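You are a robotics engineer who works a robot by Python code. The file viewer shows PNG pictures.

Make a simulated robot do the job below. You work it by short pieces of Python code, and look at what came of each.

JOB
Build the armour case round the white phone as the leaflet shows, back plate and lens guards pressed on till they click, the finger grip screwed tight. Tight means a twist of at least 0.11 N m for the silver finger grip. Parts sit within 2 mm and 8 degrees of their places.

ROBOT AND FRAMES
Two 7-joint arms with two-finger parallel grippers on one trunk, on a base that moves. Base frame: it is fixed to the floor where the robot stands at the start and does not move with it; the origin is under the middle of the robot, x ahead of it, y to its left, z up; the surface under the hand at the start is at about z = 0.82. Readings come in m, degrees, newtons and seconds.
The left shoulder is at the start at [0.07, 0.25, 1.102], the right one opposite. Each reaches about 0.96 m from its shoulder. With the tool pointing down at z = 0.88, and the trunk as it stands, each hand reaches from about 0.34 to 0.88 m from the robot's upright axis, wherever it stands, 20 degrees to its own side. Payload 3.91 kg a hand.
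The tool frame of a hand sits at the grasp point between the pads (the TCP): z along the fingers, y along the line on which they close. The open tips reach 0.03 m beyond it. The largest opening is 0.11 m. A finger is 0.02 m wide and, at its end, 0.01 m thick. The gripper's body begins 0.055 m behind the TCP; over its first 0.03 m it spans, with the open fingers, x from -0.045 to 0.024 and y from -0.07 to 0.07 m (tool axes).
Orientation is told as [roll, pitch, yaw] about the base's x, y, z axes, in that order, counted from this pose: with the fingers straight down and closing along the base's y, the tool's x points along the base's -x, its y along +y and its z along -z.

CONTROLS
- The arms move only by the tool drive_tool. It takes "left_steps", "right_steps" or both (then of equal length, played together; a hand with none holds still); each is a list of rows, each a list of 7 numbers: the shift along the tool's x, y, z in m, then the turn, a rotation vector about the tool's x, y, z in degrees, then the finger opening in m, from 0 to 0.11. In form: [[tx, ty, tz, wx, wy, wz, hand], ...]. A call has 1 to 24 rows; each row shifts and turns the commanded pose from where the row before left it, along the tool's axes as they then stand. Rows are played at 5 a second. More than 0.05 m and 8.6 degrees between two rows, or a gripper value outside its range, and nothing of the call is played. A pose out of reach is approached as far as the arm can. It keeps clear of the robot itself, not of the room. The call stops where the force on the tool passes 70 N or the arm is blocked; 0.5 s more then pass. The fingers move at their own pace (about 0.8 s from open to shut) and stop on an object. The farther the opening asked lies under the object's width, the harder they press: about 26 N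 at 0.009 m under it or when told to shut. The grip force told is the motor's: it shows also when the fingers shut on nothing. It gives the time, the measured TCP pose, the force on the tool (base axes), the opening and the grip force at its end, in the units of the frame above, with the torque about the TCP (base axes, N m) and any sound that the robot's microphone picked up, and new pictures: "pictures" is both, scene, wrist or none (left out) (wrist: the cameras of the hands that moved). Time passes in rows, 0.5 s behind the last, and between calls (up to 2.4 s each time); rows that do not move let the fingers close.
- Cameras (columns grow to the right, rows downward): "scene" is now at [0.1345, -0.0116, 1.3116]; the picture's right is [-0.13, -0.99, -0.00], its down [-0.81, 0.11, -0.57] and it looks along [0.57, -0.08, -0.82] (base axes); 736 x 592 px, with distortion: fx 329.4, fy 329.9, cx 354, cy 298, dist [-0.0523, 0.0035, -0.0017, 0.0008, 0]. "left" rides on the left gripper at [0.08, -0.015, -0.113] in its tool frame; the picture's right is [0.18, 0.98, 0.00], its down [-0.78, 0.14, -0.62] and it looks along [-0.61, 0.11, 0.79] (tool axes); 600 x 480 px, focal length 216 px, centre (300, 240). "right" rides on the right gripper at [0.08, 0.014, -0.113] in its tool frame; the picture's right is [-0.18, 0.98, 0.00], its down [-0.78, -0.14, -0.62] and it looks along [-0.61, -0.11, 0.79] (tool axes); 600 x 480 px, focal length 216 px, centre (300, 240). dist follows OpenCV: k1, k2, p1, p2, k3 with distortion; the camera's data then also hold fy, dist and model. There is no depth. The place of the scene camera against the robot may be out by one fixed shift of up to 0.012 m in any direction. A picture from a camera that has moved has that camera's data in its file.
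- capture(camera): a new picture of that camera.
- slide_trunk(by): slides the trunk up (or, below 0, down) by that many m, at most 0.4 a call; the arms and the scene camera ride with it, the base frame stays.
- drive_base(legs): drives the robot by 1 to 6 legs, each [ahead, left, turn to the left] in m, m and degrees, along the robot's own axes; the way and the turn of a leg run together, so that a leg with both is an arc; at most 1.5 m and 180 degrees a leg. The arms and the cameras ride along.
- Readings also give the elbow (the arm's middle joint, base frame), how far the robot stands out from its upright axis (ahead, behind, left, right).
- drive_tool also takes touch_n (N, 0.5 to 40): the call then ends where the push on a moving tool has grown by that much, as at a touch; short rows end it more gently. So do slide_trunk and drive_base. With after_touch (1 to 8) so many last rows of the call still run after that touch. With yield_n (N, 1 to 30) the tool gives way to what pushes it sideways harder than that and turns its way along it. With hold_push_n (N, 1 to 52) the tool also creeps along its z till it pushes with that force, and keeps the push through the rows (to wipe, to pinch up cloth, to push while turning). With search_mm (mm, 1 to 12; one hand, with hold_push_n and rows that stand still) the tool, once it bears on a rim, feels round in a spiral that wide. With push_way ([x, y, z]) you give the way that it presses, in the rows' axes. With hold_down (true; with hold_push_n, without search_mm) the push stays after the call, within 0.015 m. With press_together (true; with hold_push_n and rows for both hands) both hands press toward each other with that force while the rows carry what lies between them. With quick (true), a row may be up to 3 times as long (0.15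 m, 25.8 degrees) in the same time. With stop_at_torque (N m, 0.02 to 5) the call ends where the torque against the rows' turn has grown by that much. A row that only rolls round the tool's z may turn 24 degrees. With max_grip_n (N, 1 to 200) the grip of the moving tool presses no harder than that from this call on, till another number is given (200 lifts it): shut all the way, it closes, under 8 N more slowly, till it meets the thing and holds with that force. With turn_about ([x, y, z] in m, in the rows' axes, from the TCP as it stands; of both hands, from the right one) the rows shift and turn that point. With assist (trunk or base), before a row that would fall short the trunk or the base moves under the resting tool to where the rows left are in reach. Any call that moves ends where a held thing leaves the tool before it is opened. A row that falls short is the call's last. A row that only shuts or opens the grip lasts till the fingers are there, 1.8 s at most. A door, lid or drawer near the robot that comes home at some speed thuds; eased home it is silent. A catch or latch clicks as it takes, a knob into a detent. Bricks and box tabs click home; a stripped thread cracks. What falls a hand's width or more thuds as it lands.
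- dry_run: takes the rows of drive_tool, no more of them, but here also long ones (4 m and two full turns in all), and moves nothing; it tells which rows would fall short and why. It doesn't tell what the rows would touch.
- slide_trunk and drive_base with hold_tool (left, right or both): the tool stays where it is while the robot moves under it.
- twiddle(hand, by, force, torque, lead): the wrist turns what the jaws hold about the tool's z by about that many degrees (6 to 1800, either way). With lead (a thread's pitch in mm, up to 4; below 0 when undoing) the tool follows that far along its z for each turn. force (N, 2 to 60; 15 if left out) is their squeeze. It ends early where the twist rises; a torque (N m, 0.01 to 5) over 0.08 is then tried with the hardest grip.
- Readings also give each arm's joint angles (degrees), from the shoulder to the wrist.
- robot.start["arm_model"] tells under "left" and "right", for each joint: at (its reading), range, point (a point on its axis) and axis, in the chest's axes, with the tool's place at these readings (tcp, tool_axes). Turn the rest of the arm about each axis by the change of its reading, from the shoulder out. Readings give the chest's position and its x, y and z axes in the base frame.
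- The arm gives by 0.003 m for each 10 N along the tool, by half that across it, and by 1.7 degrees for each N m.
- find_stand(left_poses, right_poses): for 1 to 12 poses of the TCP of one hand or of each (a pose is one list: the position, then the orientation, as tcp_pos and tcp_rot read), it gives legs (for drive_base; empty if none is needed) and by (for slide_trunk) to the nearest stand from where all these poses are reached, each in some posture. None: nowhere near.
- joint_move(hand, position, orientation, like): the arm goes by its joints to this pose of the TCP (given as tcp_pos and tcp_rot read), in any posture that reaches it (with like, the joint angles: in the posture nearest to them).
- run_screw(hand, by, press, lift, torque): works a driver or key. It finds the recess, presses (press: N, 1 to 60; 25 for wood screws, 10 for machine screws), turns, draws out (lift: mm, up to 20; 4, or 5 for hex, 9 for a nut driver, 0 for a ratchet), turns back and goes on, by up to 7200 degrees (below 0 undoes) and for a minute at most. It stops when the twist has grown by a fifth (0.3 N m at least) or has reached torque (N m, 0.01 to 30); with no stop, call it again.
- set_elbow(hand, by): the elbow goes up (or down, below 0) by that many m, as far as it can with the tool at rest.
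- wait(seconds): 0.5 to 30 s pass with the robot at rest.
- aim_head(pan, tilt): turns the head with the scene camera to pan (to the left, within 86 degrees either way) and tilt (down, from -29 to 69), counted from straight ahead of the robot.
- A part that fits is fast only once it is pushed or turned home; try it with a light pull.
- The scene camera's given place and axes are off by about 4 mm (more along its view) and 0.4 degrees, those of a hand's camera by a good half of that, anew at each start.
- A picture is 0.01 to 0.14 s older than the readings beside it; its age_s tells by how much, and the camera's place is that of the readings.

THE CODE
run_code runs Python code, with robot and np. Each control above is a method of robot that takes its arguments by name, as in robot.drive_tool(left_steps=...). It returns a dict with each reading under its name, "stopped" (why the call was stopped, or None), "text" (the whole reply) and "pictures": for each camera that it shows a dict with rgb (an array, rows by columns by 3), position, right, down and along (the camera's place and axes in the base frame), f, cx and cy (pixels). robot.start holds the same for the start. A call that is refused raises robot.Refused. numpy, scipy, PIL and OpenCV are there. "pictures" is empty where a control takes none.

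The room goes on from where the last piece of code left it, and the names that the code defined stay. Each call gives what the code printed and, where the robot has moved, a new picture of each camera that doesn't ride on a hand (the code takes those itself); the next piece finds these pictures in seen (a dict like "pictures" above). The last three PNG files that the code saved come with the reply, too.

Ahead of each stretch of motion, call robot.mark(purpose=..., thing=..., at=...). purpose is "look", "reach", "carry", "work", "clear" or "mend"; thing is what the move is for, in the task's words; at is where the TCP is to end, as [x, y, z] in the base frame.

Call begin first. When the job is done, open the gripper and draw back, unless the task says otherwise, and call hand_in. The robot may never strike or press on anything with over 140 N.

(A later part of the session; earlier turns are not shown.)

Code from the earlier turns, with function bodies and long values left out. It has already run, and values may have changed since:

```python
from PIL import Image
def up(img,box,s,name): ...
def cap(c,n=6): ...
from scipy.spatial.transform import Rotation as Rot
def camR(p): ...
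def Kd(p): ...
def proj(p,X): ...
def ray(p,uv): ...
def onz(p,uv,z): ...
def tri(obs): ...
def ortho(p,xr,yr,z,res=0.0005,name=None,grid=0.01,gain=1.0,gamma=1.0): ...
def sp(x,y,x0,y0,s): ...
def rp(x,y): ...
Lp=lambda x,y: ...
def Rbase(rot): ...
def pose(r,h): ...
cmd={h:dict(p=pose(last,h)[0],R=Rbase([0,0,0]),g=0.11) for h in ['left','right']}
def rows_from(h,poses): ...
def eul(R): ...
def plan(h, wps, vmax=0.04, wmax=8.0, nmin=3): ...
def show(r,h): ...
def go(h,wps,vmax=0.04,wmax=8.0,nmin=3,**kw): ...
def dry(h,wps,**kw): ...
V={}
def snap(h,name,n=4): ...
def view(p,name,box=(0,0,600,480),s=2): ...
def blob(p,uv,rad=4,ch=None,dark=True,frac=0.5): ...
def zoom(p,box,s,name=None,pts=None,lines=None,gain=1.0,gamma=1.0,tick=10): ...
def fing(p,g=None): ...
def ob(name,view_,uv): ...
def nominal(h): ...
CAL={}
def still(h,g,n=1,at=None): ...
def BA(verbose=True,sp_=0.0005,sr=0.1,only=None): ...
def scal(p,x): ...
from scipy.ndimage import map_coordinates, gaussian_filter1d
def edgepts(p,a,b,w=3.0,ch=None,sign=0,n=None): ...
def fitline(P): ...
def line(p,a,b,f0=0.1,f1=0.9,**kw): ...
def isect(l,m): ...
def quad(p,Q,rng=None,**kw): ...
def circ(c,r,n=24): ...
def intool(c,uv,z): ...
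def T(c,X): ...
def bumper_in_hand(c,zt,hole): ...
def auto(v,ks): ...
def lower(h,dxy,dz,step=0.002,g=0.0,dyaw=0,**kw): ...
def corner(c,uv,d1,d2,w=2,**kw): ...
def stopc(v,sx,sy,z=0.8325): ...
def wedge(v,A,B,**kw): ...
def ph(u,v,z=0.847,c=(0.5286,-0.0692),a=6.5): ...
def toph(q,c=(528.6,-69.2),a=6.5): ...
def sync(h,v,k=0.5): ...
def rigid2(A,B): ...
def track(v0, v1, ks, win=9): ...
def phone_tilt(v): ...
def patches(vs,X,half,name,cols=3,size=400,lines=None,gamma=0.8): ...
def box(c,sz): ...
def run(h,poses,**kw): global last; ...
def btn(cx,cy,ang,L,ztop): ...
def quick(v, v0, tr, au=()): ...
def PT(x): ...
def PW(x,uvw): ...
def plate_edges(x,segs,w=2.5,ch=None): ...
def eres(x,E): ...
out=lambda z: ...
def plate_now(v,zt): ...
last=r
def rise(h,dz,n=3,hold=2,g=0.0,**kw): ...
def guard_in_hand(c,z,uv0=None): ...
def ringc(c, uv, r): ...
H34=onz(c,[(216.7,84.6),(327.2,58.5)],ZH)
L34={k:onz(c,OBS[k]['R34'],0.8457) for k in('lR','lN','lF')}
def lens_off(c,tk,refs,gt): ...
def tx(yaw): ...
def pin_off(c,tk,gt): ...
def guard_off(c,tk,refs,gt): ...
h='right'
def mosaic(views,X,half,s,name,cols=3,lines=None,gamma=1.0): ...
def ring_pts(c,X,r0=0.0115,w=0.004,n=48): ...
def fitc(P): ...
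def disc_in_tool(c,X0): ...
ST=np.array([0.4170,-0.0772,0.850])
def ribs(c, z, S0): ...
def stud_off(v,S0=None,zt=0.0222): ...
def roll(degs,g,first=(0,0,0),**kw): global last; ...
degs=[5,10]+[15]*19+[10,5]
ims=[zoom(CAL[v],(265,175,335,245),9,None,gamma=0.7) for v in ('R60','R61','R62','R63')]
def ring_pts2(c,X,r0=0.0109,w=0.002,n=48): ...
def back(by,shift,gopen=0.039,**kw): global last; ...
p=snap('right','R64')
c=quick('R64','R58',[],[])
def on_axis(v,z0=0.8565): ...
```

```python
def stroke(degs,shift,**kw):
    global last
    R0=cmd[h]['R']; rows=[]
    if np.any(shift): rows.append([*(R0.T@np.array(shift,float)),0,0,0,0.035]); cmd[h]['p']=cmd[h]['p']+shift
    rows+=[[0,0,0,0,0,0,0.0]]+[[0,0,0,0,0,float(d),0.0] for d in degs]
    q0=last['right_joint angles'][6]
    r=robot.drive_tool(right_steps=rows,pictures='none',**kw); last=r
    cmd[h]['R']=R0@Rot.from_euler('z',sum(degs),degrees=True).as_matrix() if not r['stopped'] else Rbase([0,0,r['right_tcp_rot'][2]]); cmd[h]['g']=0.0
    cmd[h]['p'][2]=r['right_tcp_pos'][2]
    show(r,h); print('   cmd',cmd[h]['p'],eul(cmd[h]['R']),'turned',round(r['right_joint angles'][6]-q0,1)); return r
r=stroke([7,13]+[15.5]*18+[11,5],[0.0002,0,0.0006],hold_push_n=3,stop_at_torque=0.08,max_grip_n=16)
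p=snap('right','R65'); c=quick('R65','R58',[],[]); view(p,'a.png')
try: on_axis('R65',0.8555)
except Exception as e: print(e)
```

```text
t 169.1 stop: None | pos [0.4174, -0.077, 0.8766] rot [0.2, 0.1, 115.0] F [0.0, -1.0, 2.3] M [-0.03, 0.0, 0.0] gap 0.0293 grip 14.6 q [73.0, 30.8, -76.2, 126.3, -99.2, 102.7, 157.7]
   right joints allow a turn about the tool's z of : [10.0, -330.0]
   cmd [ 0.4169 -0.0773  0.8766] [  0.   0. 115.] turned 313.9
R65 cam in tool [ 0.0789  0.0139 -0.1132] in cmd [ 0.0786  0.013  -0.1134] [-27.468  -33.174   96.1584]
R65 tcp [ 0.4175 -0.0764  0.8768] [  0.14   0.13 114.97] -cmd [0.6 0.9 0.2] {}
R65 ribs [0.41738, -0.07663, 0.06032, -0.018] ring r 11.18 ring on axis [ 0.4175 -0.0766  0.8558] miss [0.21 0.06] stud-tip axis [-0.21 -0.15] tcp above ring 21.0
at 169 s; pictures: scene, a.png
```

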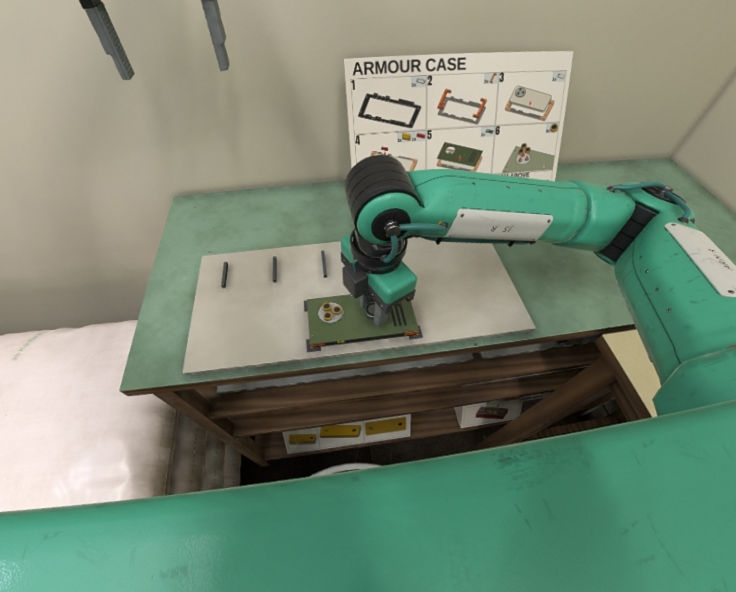

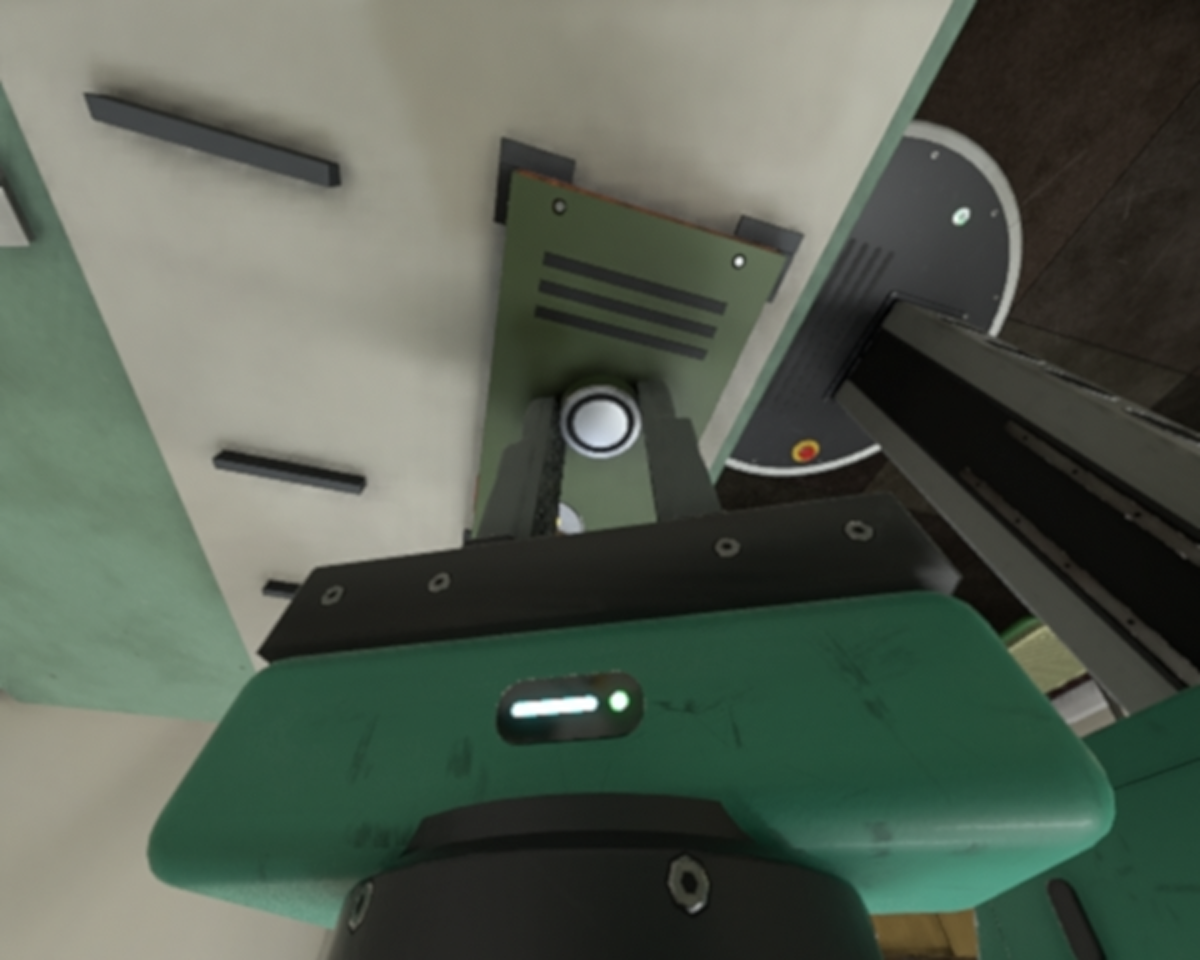

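```python
for v in ('R62','R63','R64','R65'): on_axis(v)
ims=[zoom(CAL[v],(265,175,335,245),9,None,gamma=0.6) for v in ('R62','R64','R63','R65')]
Image.fromarray(np.vstack([np.hstack(ims[:2]),np.hstack(ims[2:])])).save('a.png')
```

```text
R62 ribs [0.41738, -0.07701, 0.06008, 0.18271] ring r 11.13 ring on axis [ 0.4173 -0.077   0.858 ] miss [-0.01  0.  ] stud-tip axis [0.09 0.46] tcp above ring 23.2
R63 ribs [0.41586, -0.07755, 0.06016, 0.10714] ring r 11.12 ring on axis [ 0.4159 -0.0775  0.8567] miss [0.16 0.04] stud-tip axis [-0.43  0.38] tcp above ring 22.5
R64 ribs [0.41682, -0.07676, 0.06029, 0.12047] ring r 10.98 ring on axis [ 0.4167 -0.0767  0.857 ] miss [-0.07  0.04] stud-tip axis [ 0.86 -0.19] tcp above ring 22.5
R65 ribs [0.41738, -0.07663, 0.06032, -0.018] ring r 11.1 ring on axis [ 0.4175 -0.0766  0.8557] miss [0.22 0.06] stud-tip axis [-0.21 -0.15] tcp above ring 21.0
at 169 s; pictures: a.png
```

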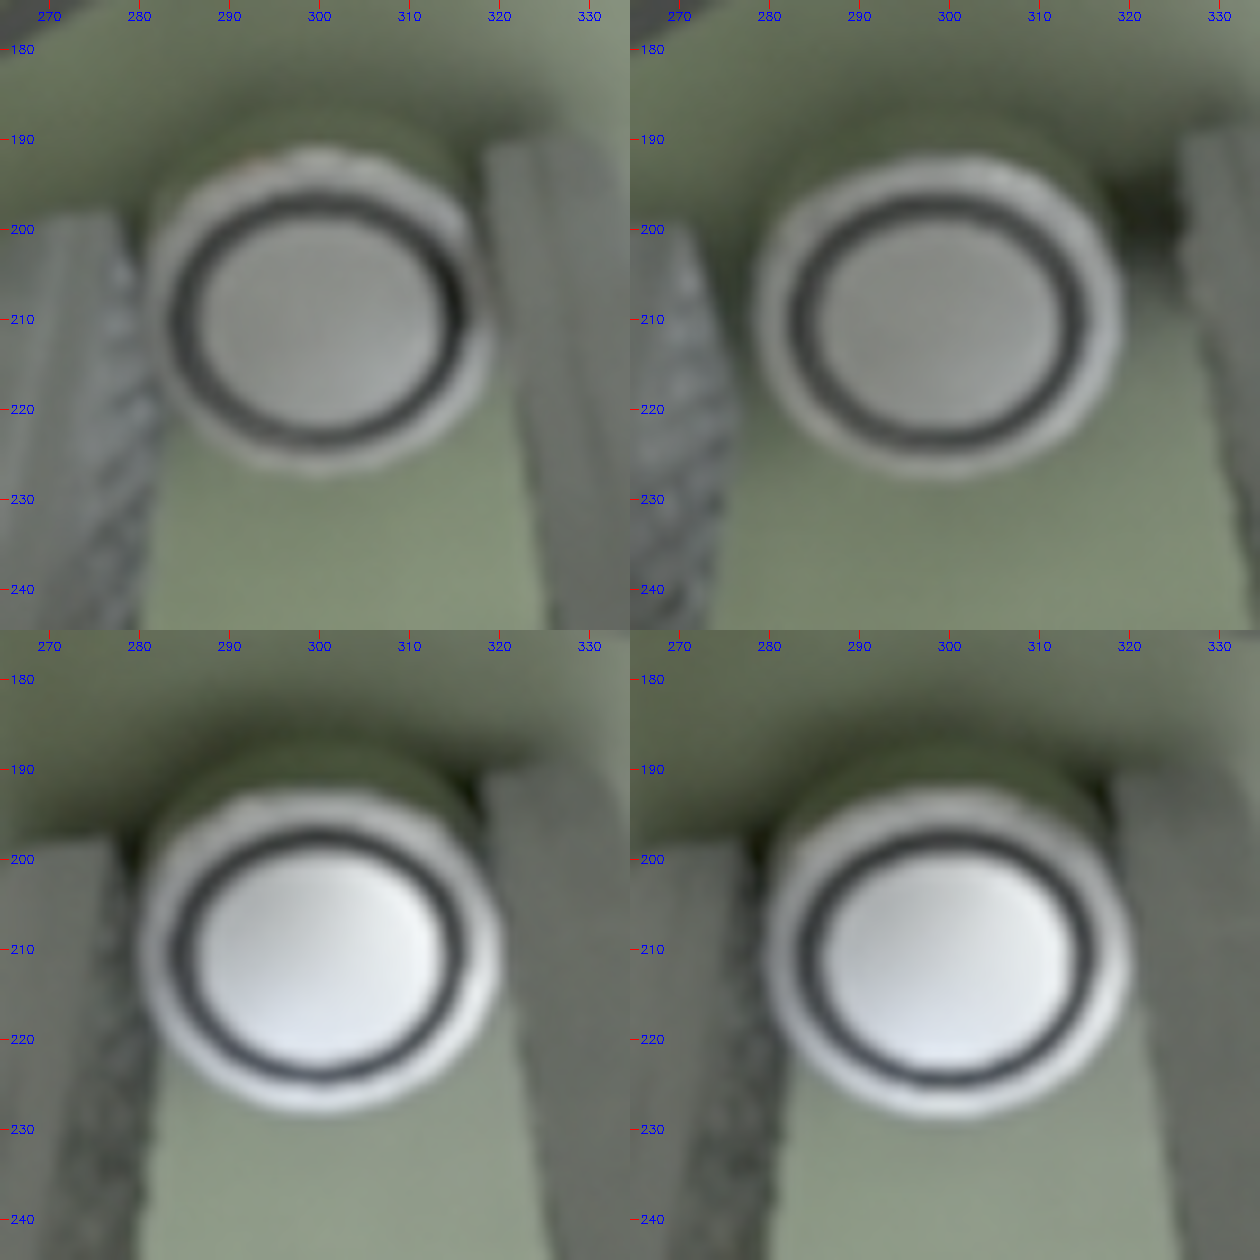

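```python
r=back(315,[0,0,0.0032])
r=stroke([7,12]+[14.8]*19+[10,4.8],[0,0,0],hold_push_n=2.5,stop_at_torque=0.08,max_grip_n=18)
p=snap('right','R66'); c=quick('R66','R58',[],[]); view(p,'a.png')
try: on_axis('R66',0.8548)
except Exception as e: print(e)
```

```text
t 173.4 stop: None | pos [0.4164, -0.077, 0.8782] rot [-0.2, 0.0, 70.1] F [-0.5, 0.2, 0.7] M [0.01, 0.0, 0.01] gap 0.0393 grip 0.1 q [86.4, 32.4, -89.6, 126.6, -94.0, 90.6, -155.9]
   right joints allow a turn about the tool's z of : [330.0, -10.0]
t 179.4 stop: None | pos [0.4161, -0.0766, 0.8768] rot [0.0, 0.0, 115.1] F [-0.1, -1.0, 2.4] M [-0.05, -0.02, 0.01] gap 0.029 grip 15.4 q [73.0, 31.0, -76.1, 126.4, -99.2, 102.5, 157.5]
   right joints allow a turn about the tool's z of : [10.0, -330.0]
   cmd [ 0.4169 -0.0773  0.8768] [  0.   0. 115.] turned 313.4
R66 cam in tool [ 0.0812  0.0136 -0.1135] in cmd [ 0.0802  0.014  -0.1135] [-27.655  -32.985   96.1051]
R66 tcp [ 0.4166 -0.0771  0.8771] [  0.04   0.02 115.13] -cmd [-0.4  0.2  0.3] {}
R66 ribs [0.41596, -0.07648, 0.06024, -0.21117] ring r 11.13 ring on axis [ 0.4162 -0.0764  0.8546] miss [0.35 0.09] stud-tip axis [-0.69  0.61] tcp above ring 22.5
at 179 s; pictures: scene, a.png
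```

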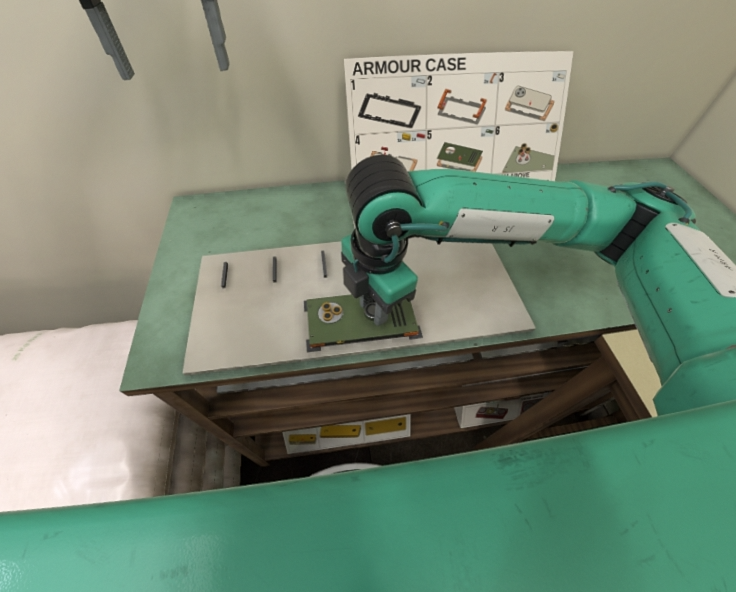

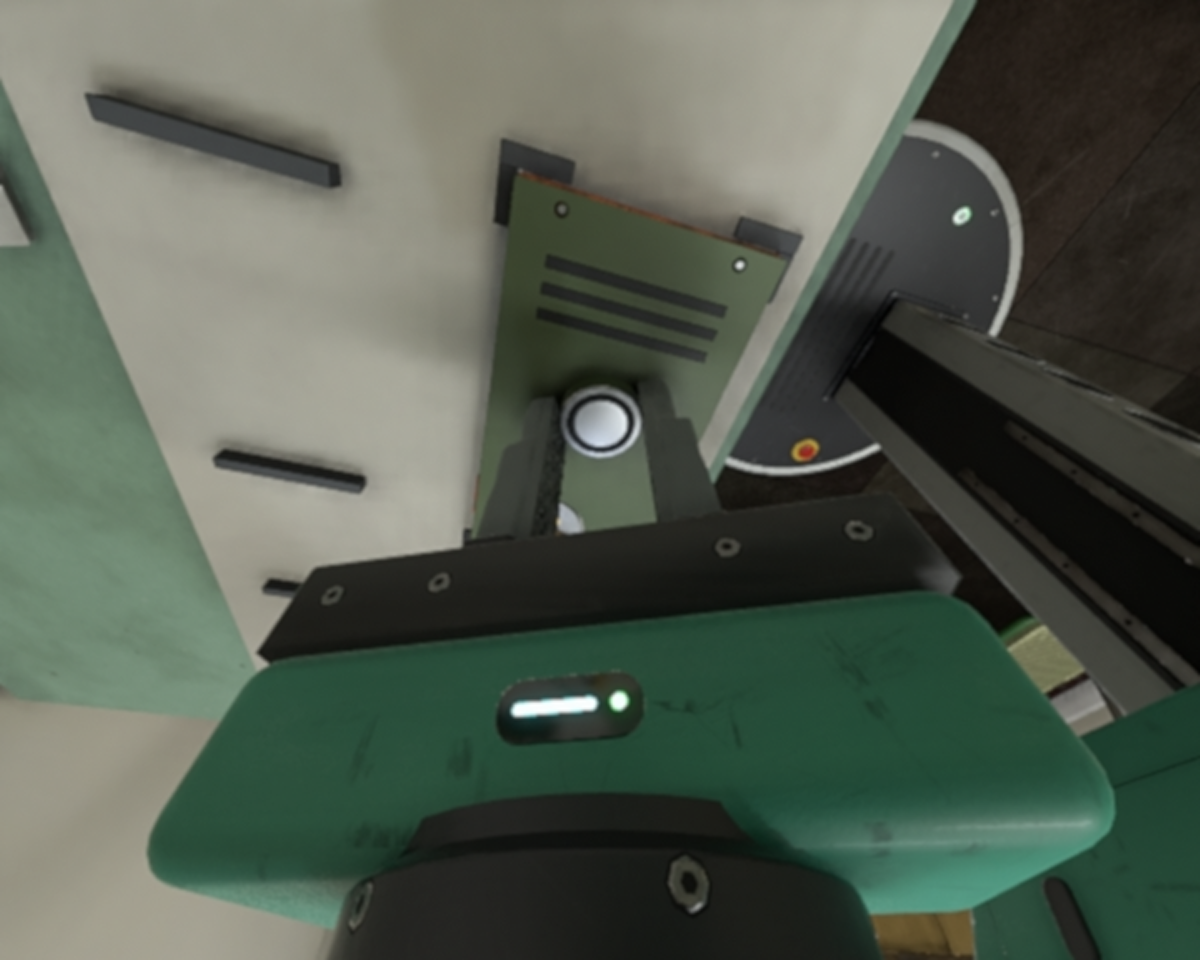

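```python
r=back(230,[0,0,0.0014])
r=stroke([5]+[10]*22,[0,0,0],hold_push_n=2.5,stop_at_torque=0.11,max_grip_n=20)
p=snap('right','R67'); c=quick('R67','R58',[],[]); view(p,'a.png')
try: on_axis('R67',0.8544)
except Exception as e: print(e)
```

```text
t 182.7 stop: None | pos [0.4161, -0.0764, 0.8783] rot [0.2, 0.1, -14.8] F [-0.2, 0.3, -0.7] M [-0.01, -0.01, 0.03] gap 0.0391 grip 0.0 q [83.3, 32.4, -86.6, 126.4, -95.0, 93.1, -71.5]
   right joints allow a turn about the tool's z of : [240.0, -100.0]
t 187.2 stop: stopped in row 16 (right hand): the torque grew by the amount asked; the commanded pose is now the measured one | pos [0.4166, -0.0768, 0.8783] rot [0.3, -0.3, -146.2] F [-0.7, -0.2, 1.0] M [-0.04, 0.0, -0.07] gap 0.0289 grip 17.5 q [77.9, 31.5, -81.0, 126.1, -97.0, 98.4, 59.6]
   right joints allow a turn about the tool's z of : [110.0, -230.0]
   stopped in row 16 (right hand) : the torque grew by the amount asked; the commanded pose is now the measured one
   cmd [ 0.4169 -0.0773  0.8783] [   0.     0.  -146.2] turned 131.1
R67 cam in tool [ 0.0832  0.0147 -0.112 ] in cmd [ 0.0838  0.0135 -0.1116] [-27.4466 -33.1516  96.2734]
R67 tcp [ 0.418  -0.0758  0.8778] [   0.26   -0.25 -146.28] -cmd [ 1.1  1.5 -0.5] {}
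R67 ribs [0.41719, -0.07724, 0.05976, -0.00273] ring r 11.21 ring on axis [ 0.4169 -0.0768  0.8548] miss [-0.21  0.47] stud-tip axis [-0.92 -1.22] tcp above ring 23.0
at 187 s; pictures: scene, a.png
```

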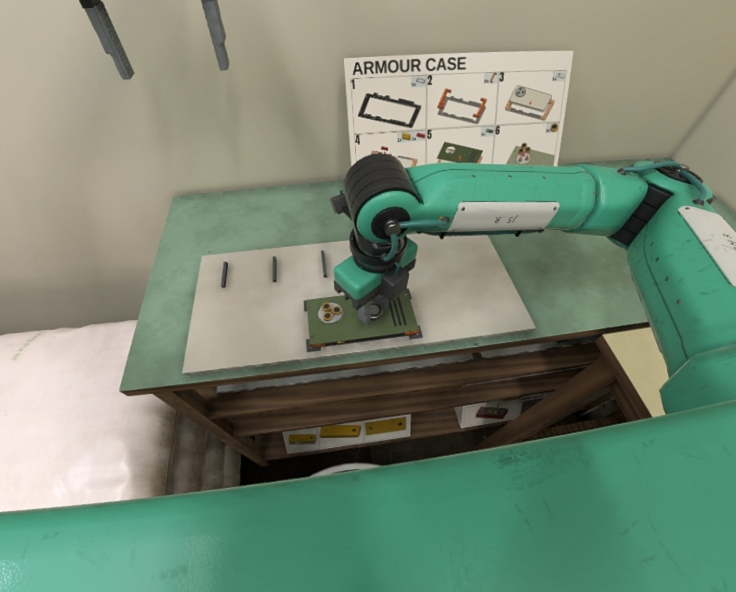

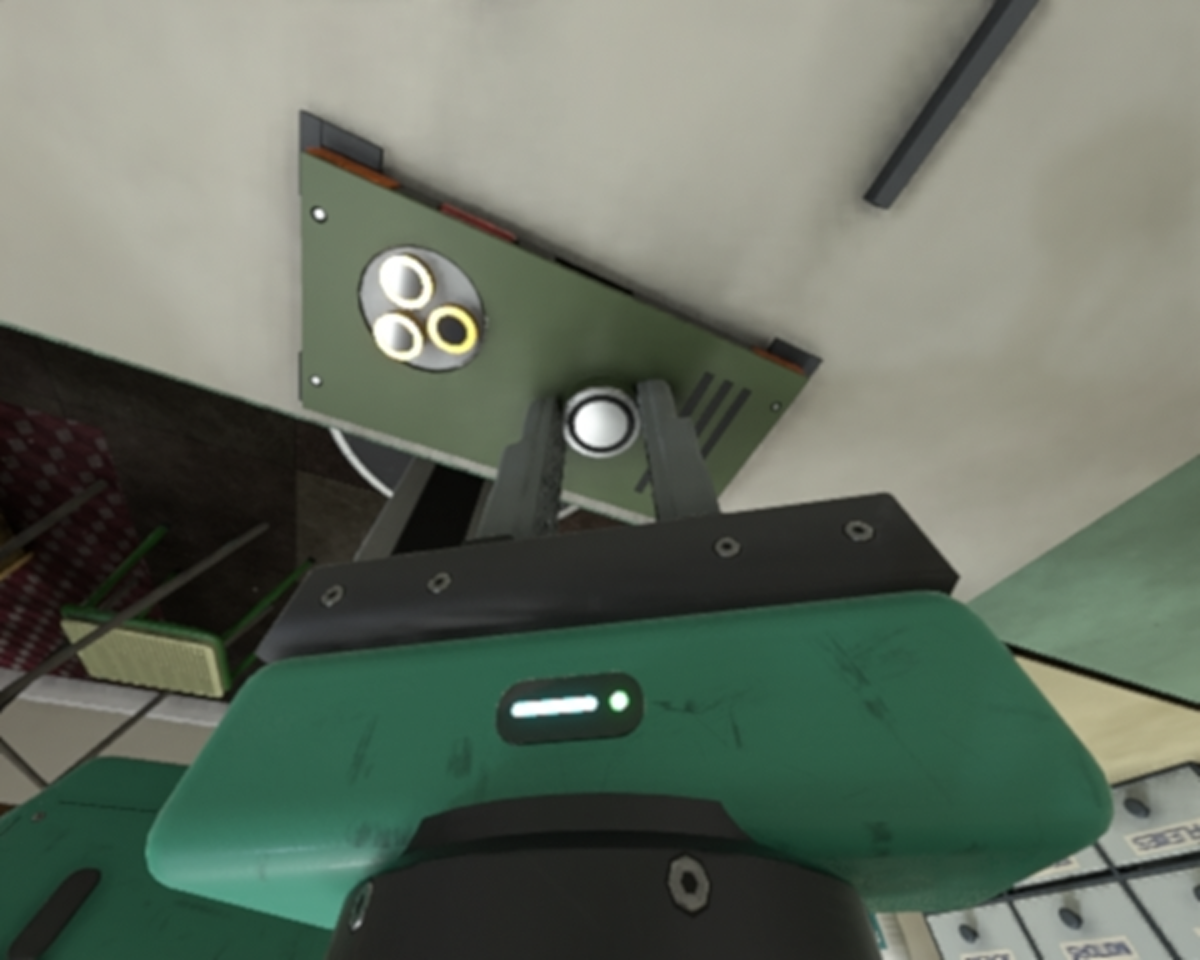

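```python
r=robot.capture(camera='right'); print([k for k in r if k!='pictures']); print(r['text'][:1200])
```

```text
['stopped', 'text', 'taken']
taken
at 187 s; pictures: none, as the robot has not moved
```

```python
robot.mark(purpose='work',thing='silver finger grip (tighten)',at=list(cmd[h]['p']))
r=roll([1.5]*6,0.0,stop_at_torque=0.26,pictures='none')
```

```text
t 189.4 stop: None | pos [0.4162, -0.0773, 0.8782] rot [0.2, -0.2, -154.4] F [0.9, -0.3, -0.7] M [-0.02, -0.06, 0.14] gap 0.0288 grip 17.1 q [77.5, 31.6, -80.6, 126.2, -97.2, 98.7, 67.7]
   right joints allow a turn about the tool's z of : [100.0, -240.0]
   cmd [ 0.4169 -0.0773  0.8783] [   0.     0.  -155.2] turned 8.1
at 189 s; pictures: scene
```

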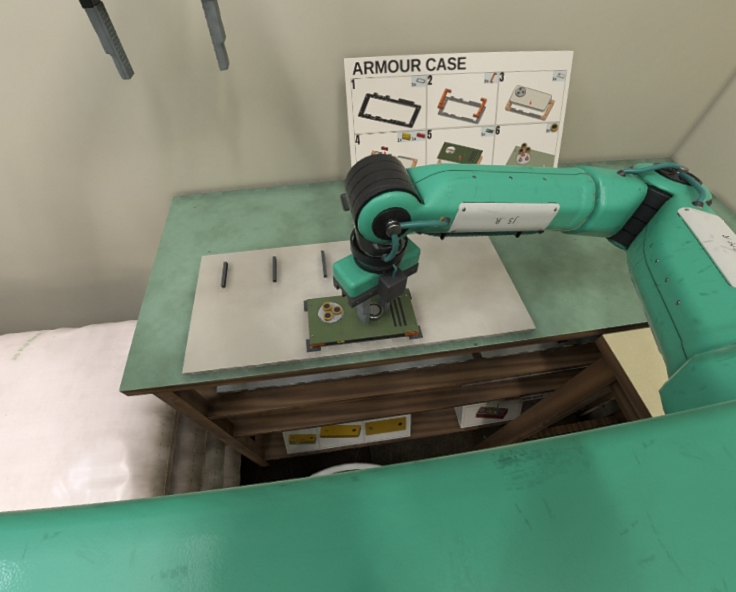

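```python
for i in range(3):
    r=robot.wait(seconds=0.5); last=r; print(r['time_s'],r['right_moment'],r['right_mean force'],r['right_tcp_rot'],r['right_grasp_force'])
p=snap('right','R68'); c=quick('R68','R58',[],[])
zoom(c,(120,40,430,280),4,'a.png',gamma=0.8)
```

```text
189.9 [-0.01, -0.02, 0.16] [-0.14, -0.52, 0.03] [0.2, -0.2, -154.4] 17.4
190.4 [-0.04, -0.06, 0.14] [0.31, -0.93, 0.1] [0.2, -0.2, -154.5] 16.6
190.9 [0.02, 0.01, 0.15] [0.44, -0.82, 0.25] [0.2, -0.2, -154.5] 17.2
R68 cam in tool [ 0.082   0.0137 -0.1123] in cmd [ 0.0819  0.012  -0.112 ] [-27.6732 -33.0792  96.1195]
R68 tcp [ 0.417  -0.0766  0.878 ] [   0.22   -0.21 -154.49] -cmd [ 0.   0.7 -0.3] {}
at 191 s; pictures: scene, a.png
```

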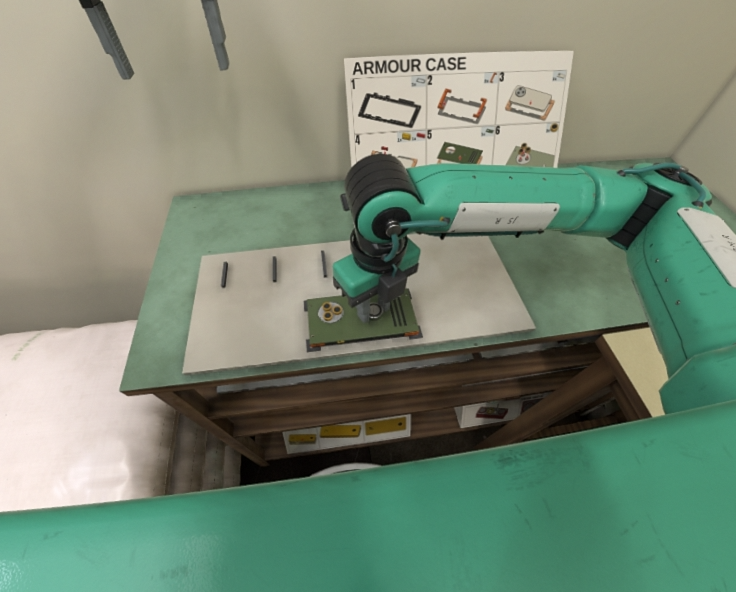

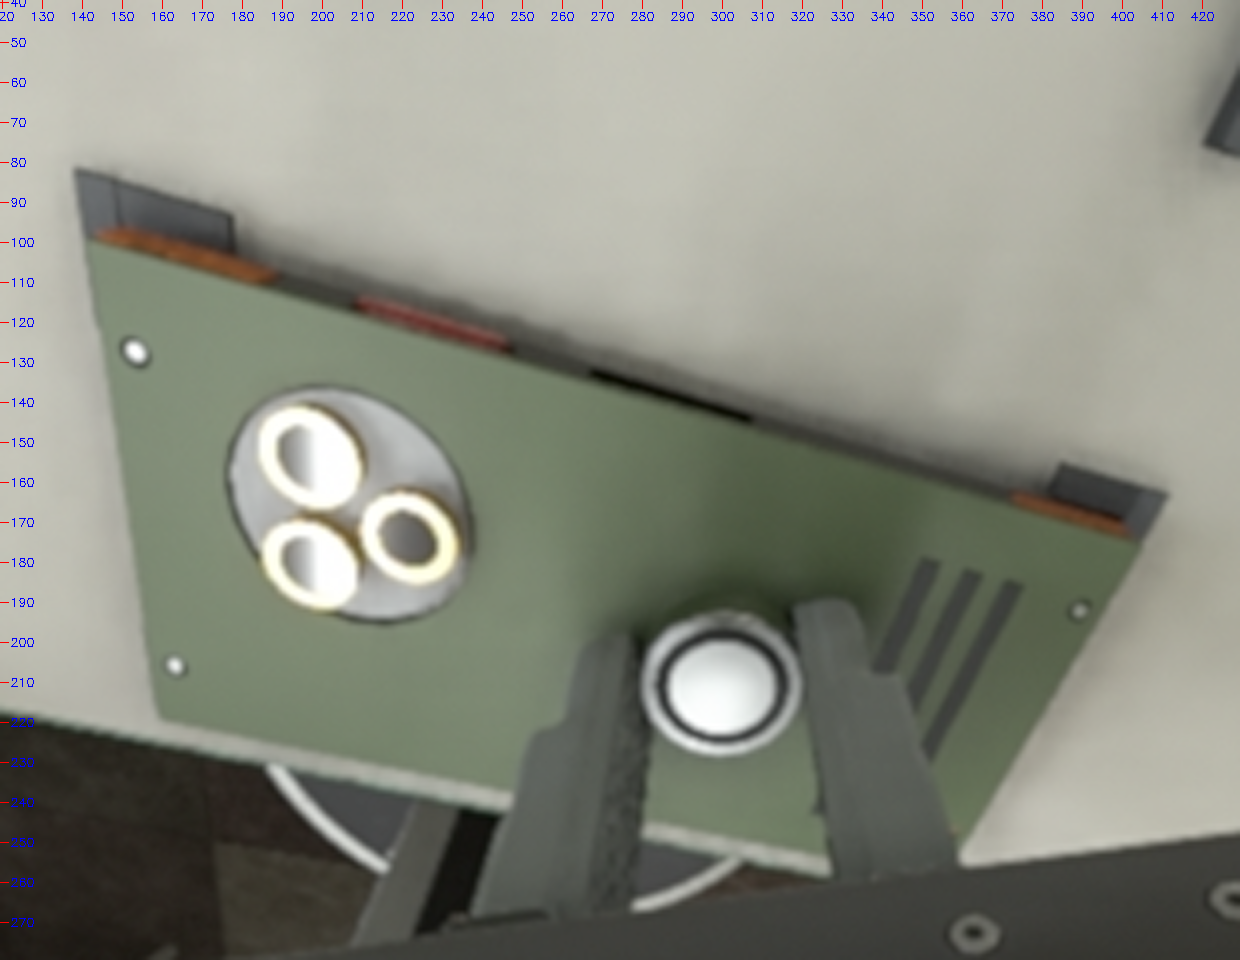

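```python
p=cmd[h]['p'].copy(); R=cmd[h]['R']; y=eul(R)[2]
end=np.array([0.43,-0.15,0.99])
robot.mark(purpose='clear',thing='silver finger grip',at=list(end))
g0=cmd[h]['g']; cmd[h]['g']=0.042
ps=plan(h,[(p+[0,0,0.025],y,0.048),(p+[0.003,-0.015,0.07],y,0.06),(end,y,0.07)],vmax=0.03)
cmd[h]['g']=g0
r=run(h,[(p,R,0.042)]*2+ps,pictures='none')
p=snap('right','R69'); c=quick('R69','R58',[],[]); view(p,'a.png')
s=snap('scene','Sfin'); up(s['rgb'],(290,275,450,365),8,'b.png')
```

```text
t 194.3 stop: None | pos [0.4298, -0.1475, 0.9884] rot [0.1, -0.1, -154.6] F [-0.8, 0.3, -0.4] M [0.02, 0.03, 0.02] gap 0.0708 grip 0.1 q [93.3, 42.7, -77.6, 126.9, -79.4, 100.3, 60.0]
   right joints allow a turn about the tool's z of : [110.0, -230.0]
   cmd [ 0.43 -0.15  0.99] [   0.     0.  -155.2]
R69 cam in tool [ 0.0815  0.0145 -0.1126] in cmd [ 0.0827  0.0111 -0.1109] [-27.6234 -33.049   96.132 ]
R69 tcp [ 0.4305 -0.1473  0.9883] [   0.12   -0.09 -154.59] -cmd [ 0.5  2.7 -1.7] {}
at 194 s; pictures: scene, a.png, b.png
```

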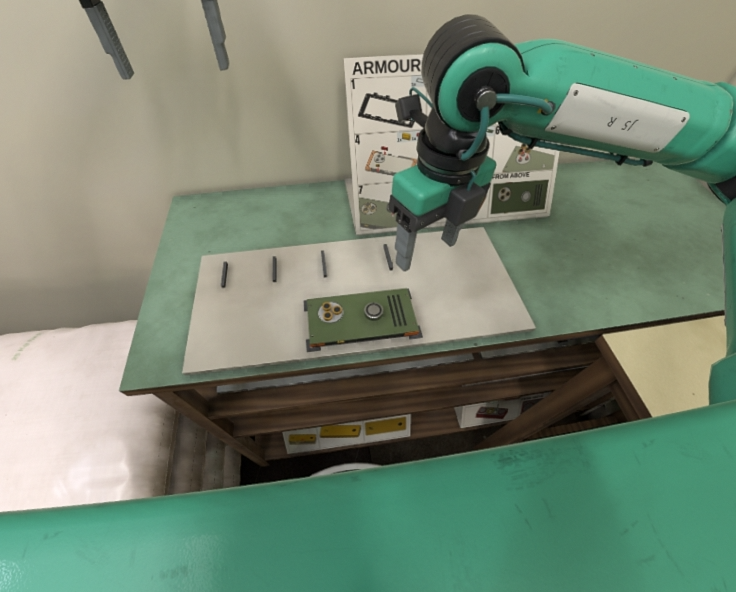

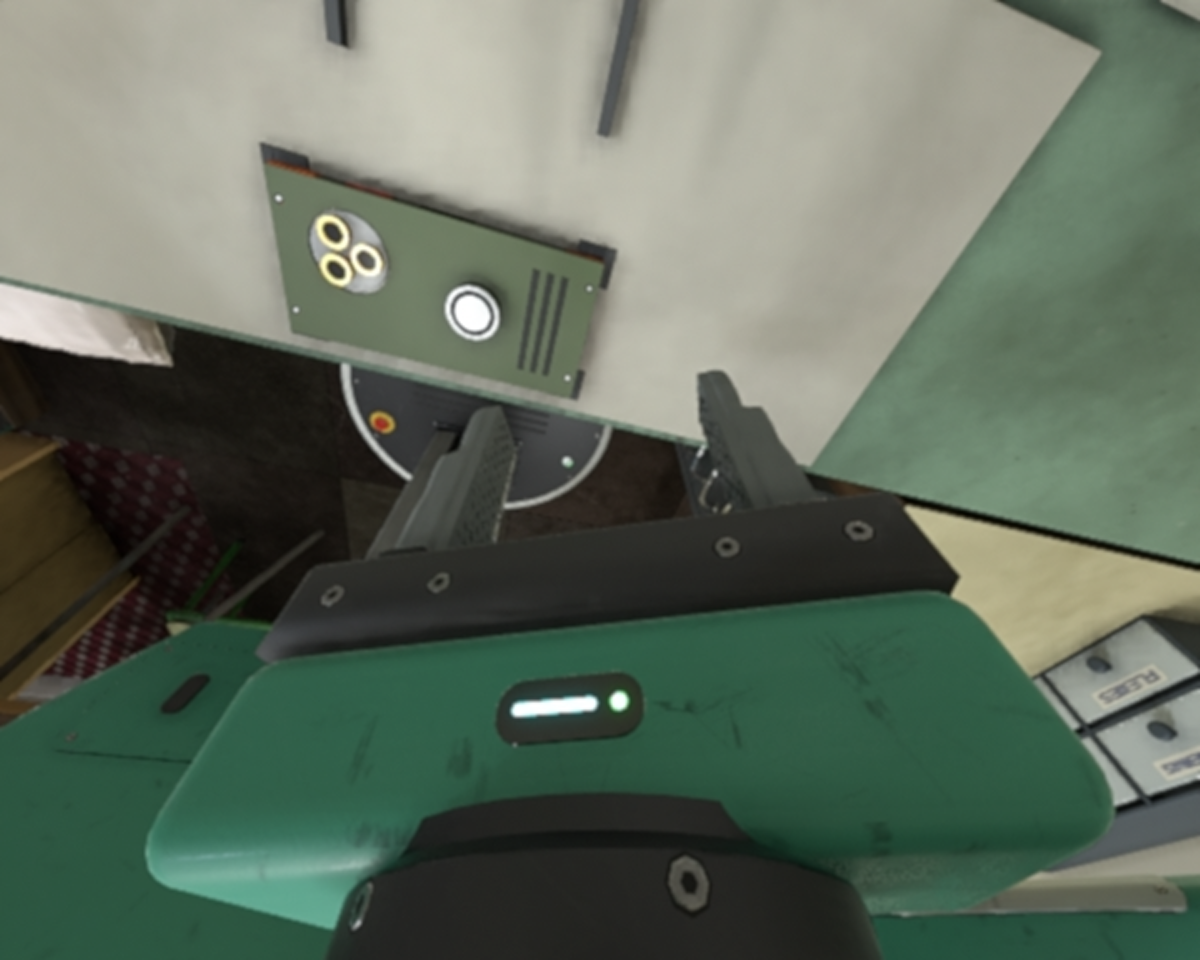

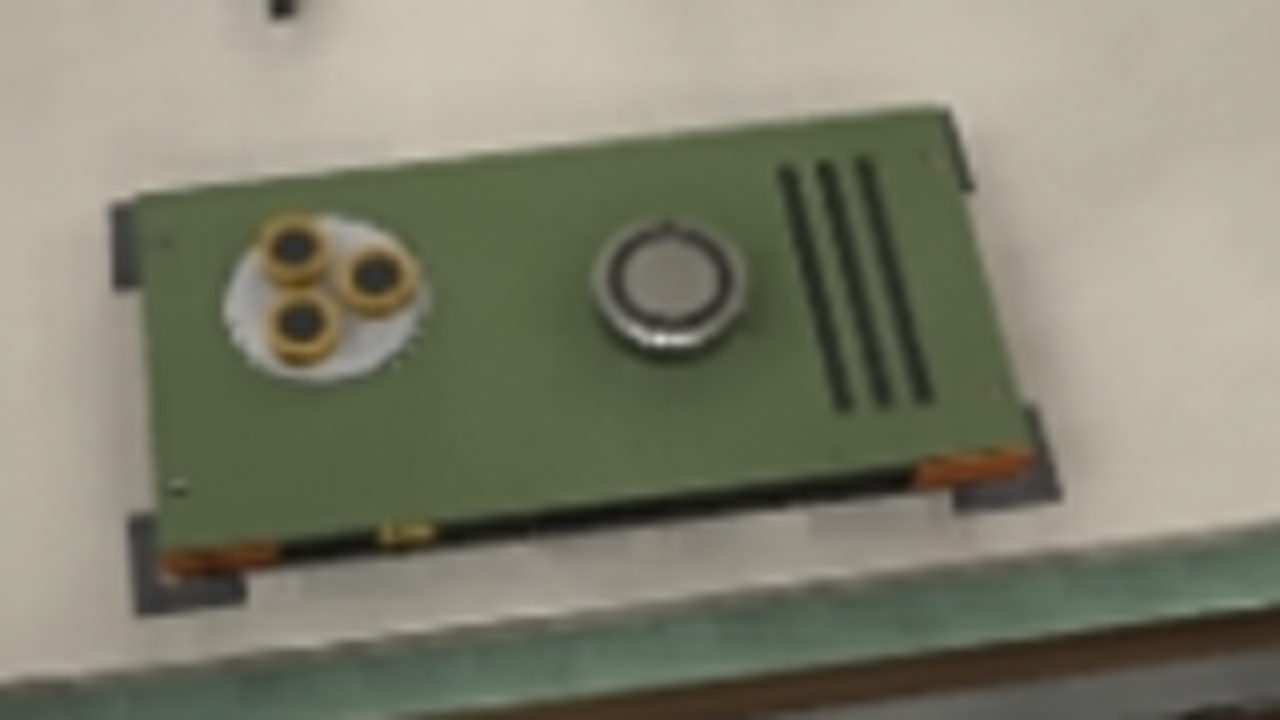

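```python
s0=robot.start['pictures']['scene']['rgb']
up(V['Sfin']['rgb'],(480,160,565,225),12,'a.png')
c=CAL['R69']
ortho(c,(0.36,0.475),(-0.16,0.045),0.845,0.00017,'b.png',0.01)
on_axis('R69',0.8544)
print({k:v for k,v in L34.items()})
for v in ('R67','R68','R69'):
    c=CAL[v]
    H=onz(c,[blob(c,q,3,2,False) for q in proj(c,H34+[0.001,0,-0.0004])],0.8443); sh=(H-H34).mean(0)*[1,1,0]
    print(v,'plate shift',(sh*1000).round(1))
    if v=='R68': mosaic([v],np.mean(list(L34.values()),0)+sh,40,10,'c.png',cols=1,lines=[circ([*(L+sh)[:2],0.8492],0.007,36) for L in L34.values()])
```

```text
R69 ribs [0.41583, -0.07752, 0.06006, -0.18319] ring r 10.96 ring on axis [ 0.4159 -0.0773  0.8534] miss [0.12 0.23] stud-tip axis [-14.8   69.85] tcp above ring 134.9
{'lR': array([ 0.4278, -0.0205,  0.8457]), 'lN': array([ 0.4188, -0.0045,  0.8457]), 'lF': array([ 0.437 , -0.0046,  0.8457])}
R67 plate shift [-0.6  1.  -0. ]
R68 plate shift [-0.4  0.8 -0. ]
R69 plate shift [ 0.2 -0.1 -0. ]
at 194 s; pictures: a.png, b.png, c.png
```

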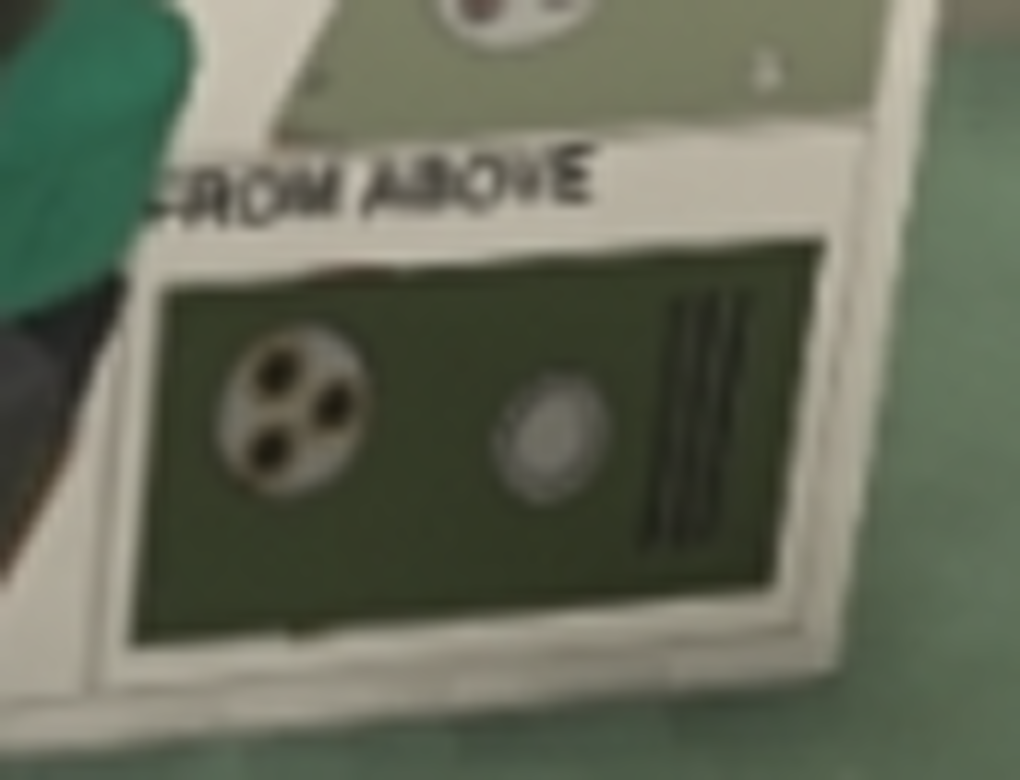

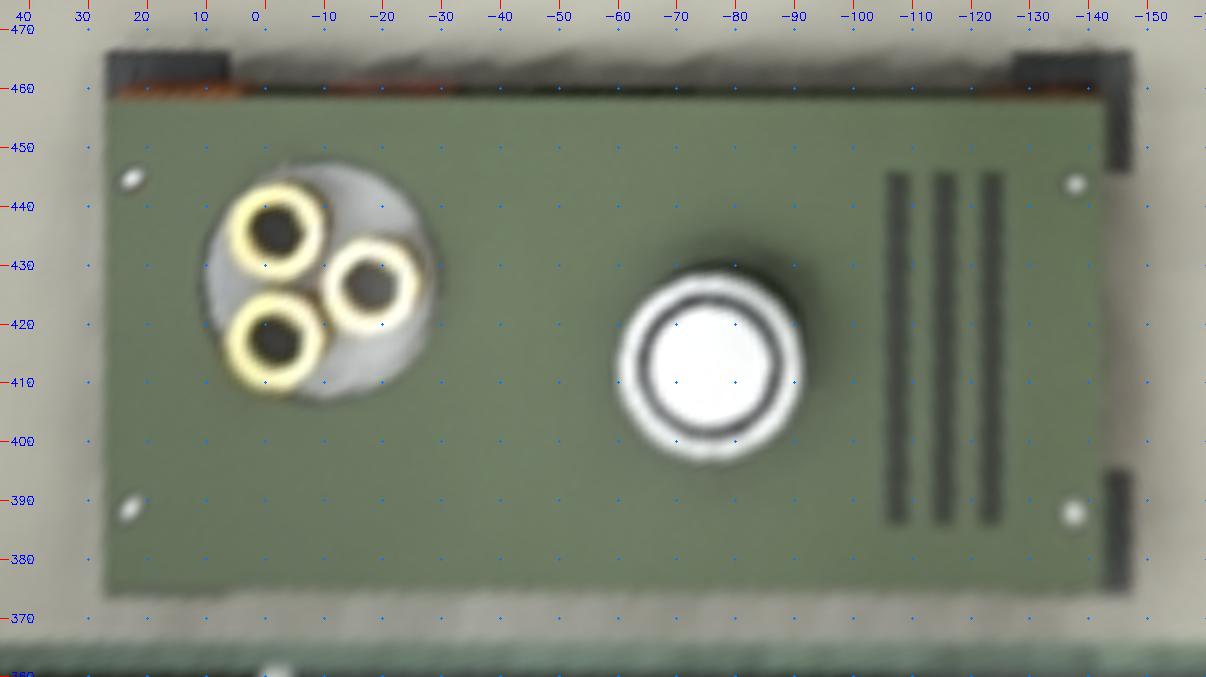

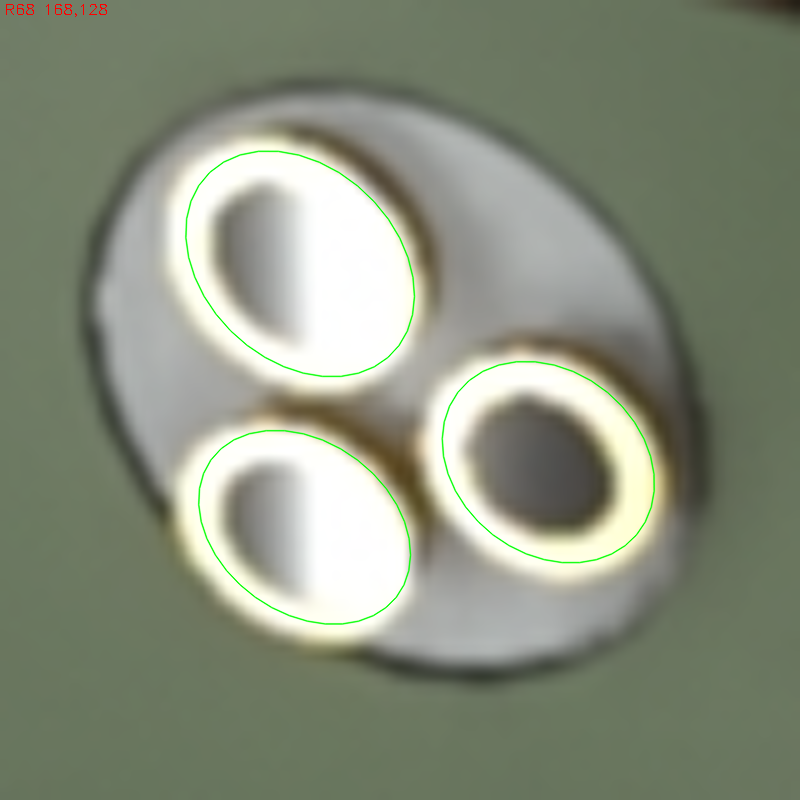

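Request:
hand_in()

```text
Handed in.
```

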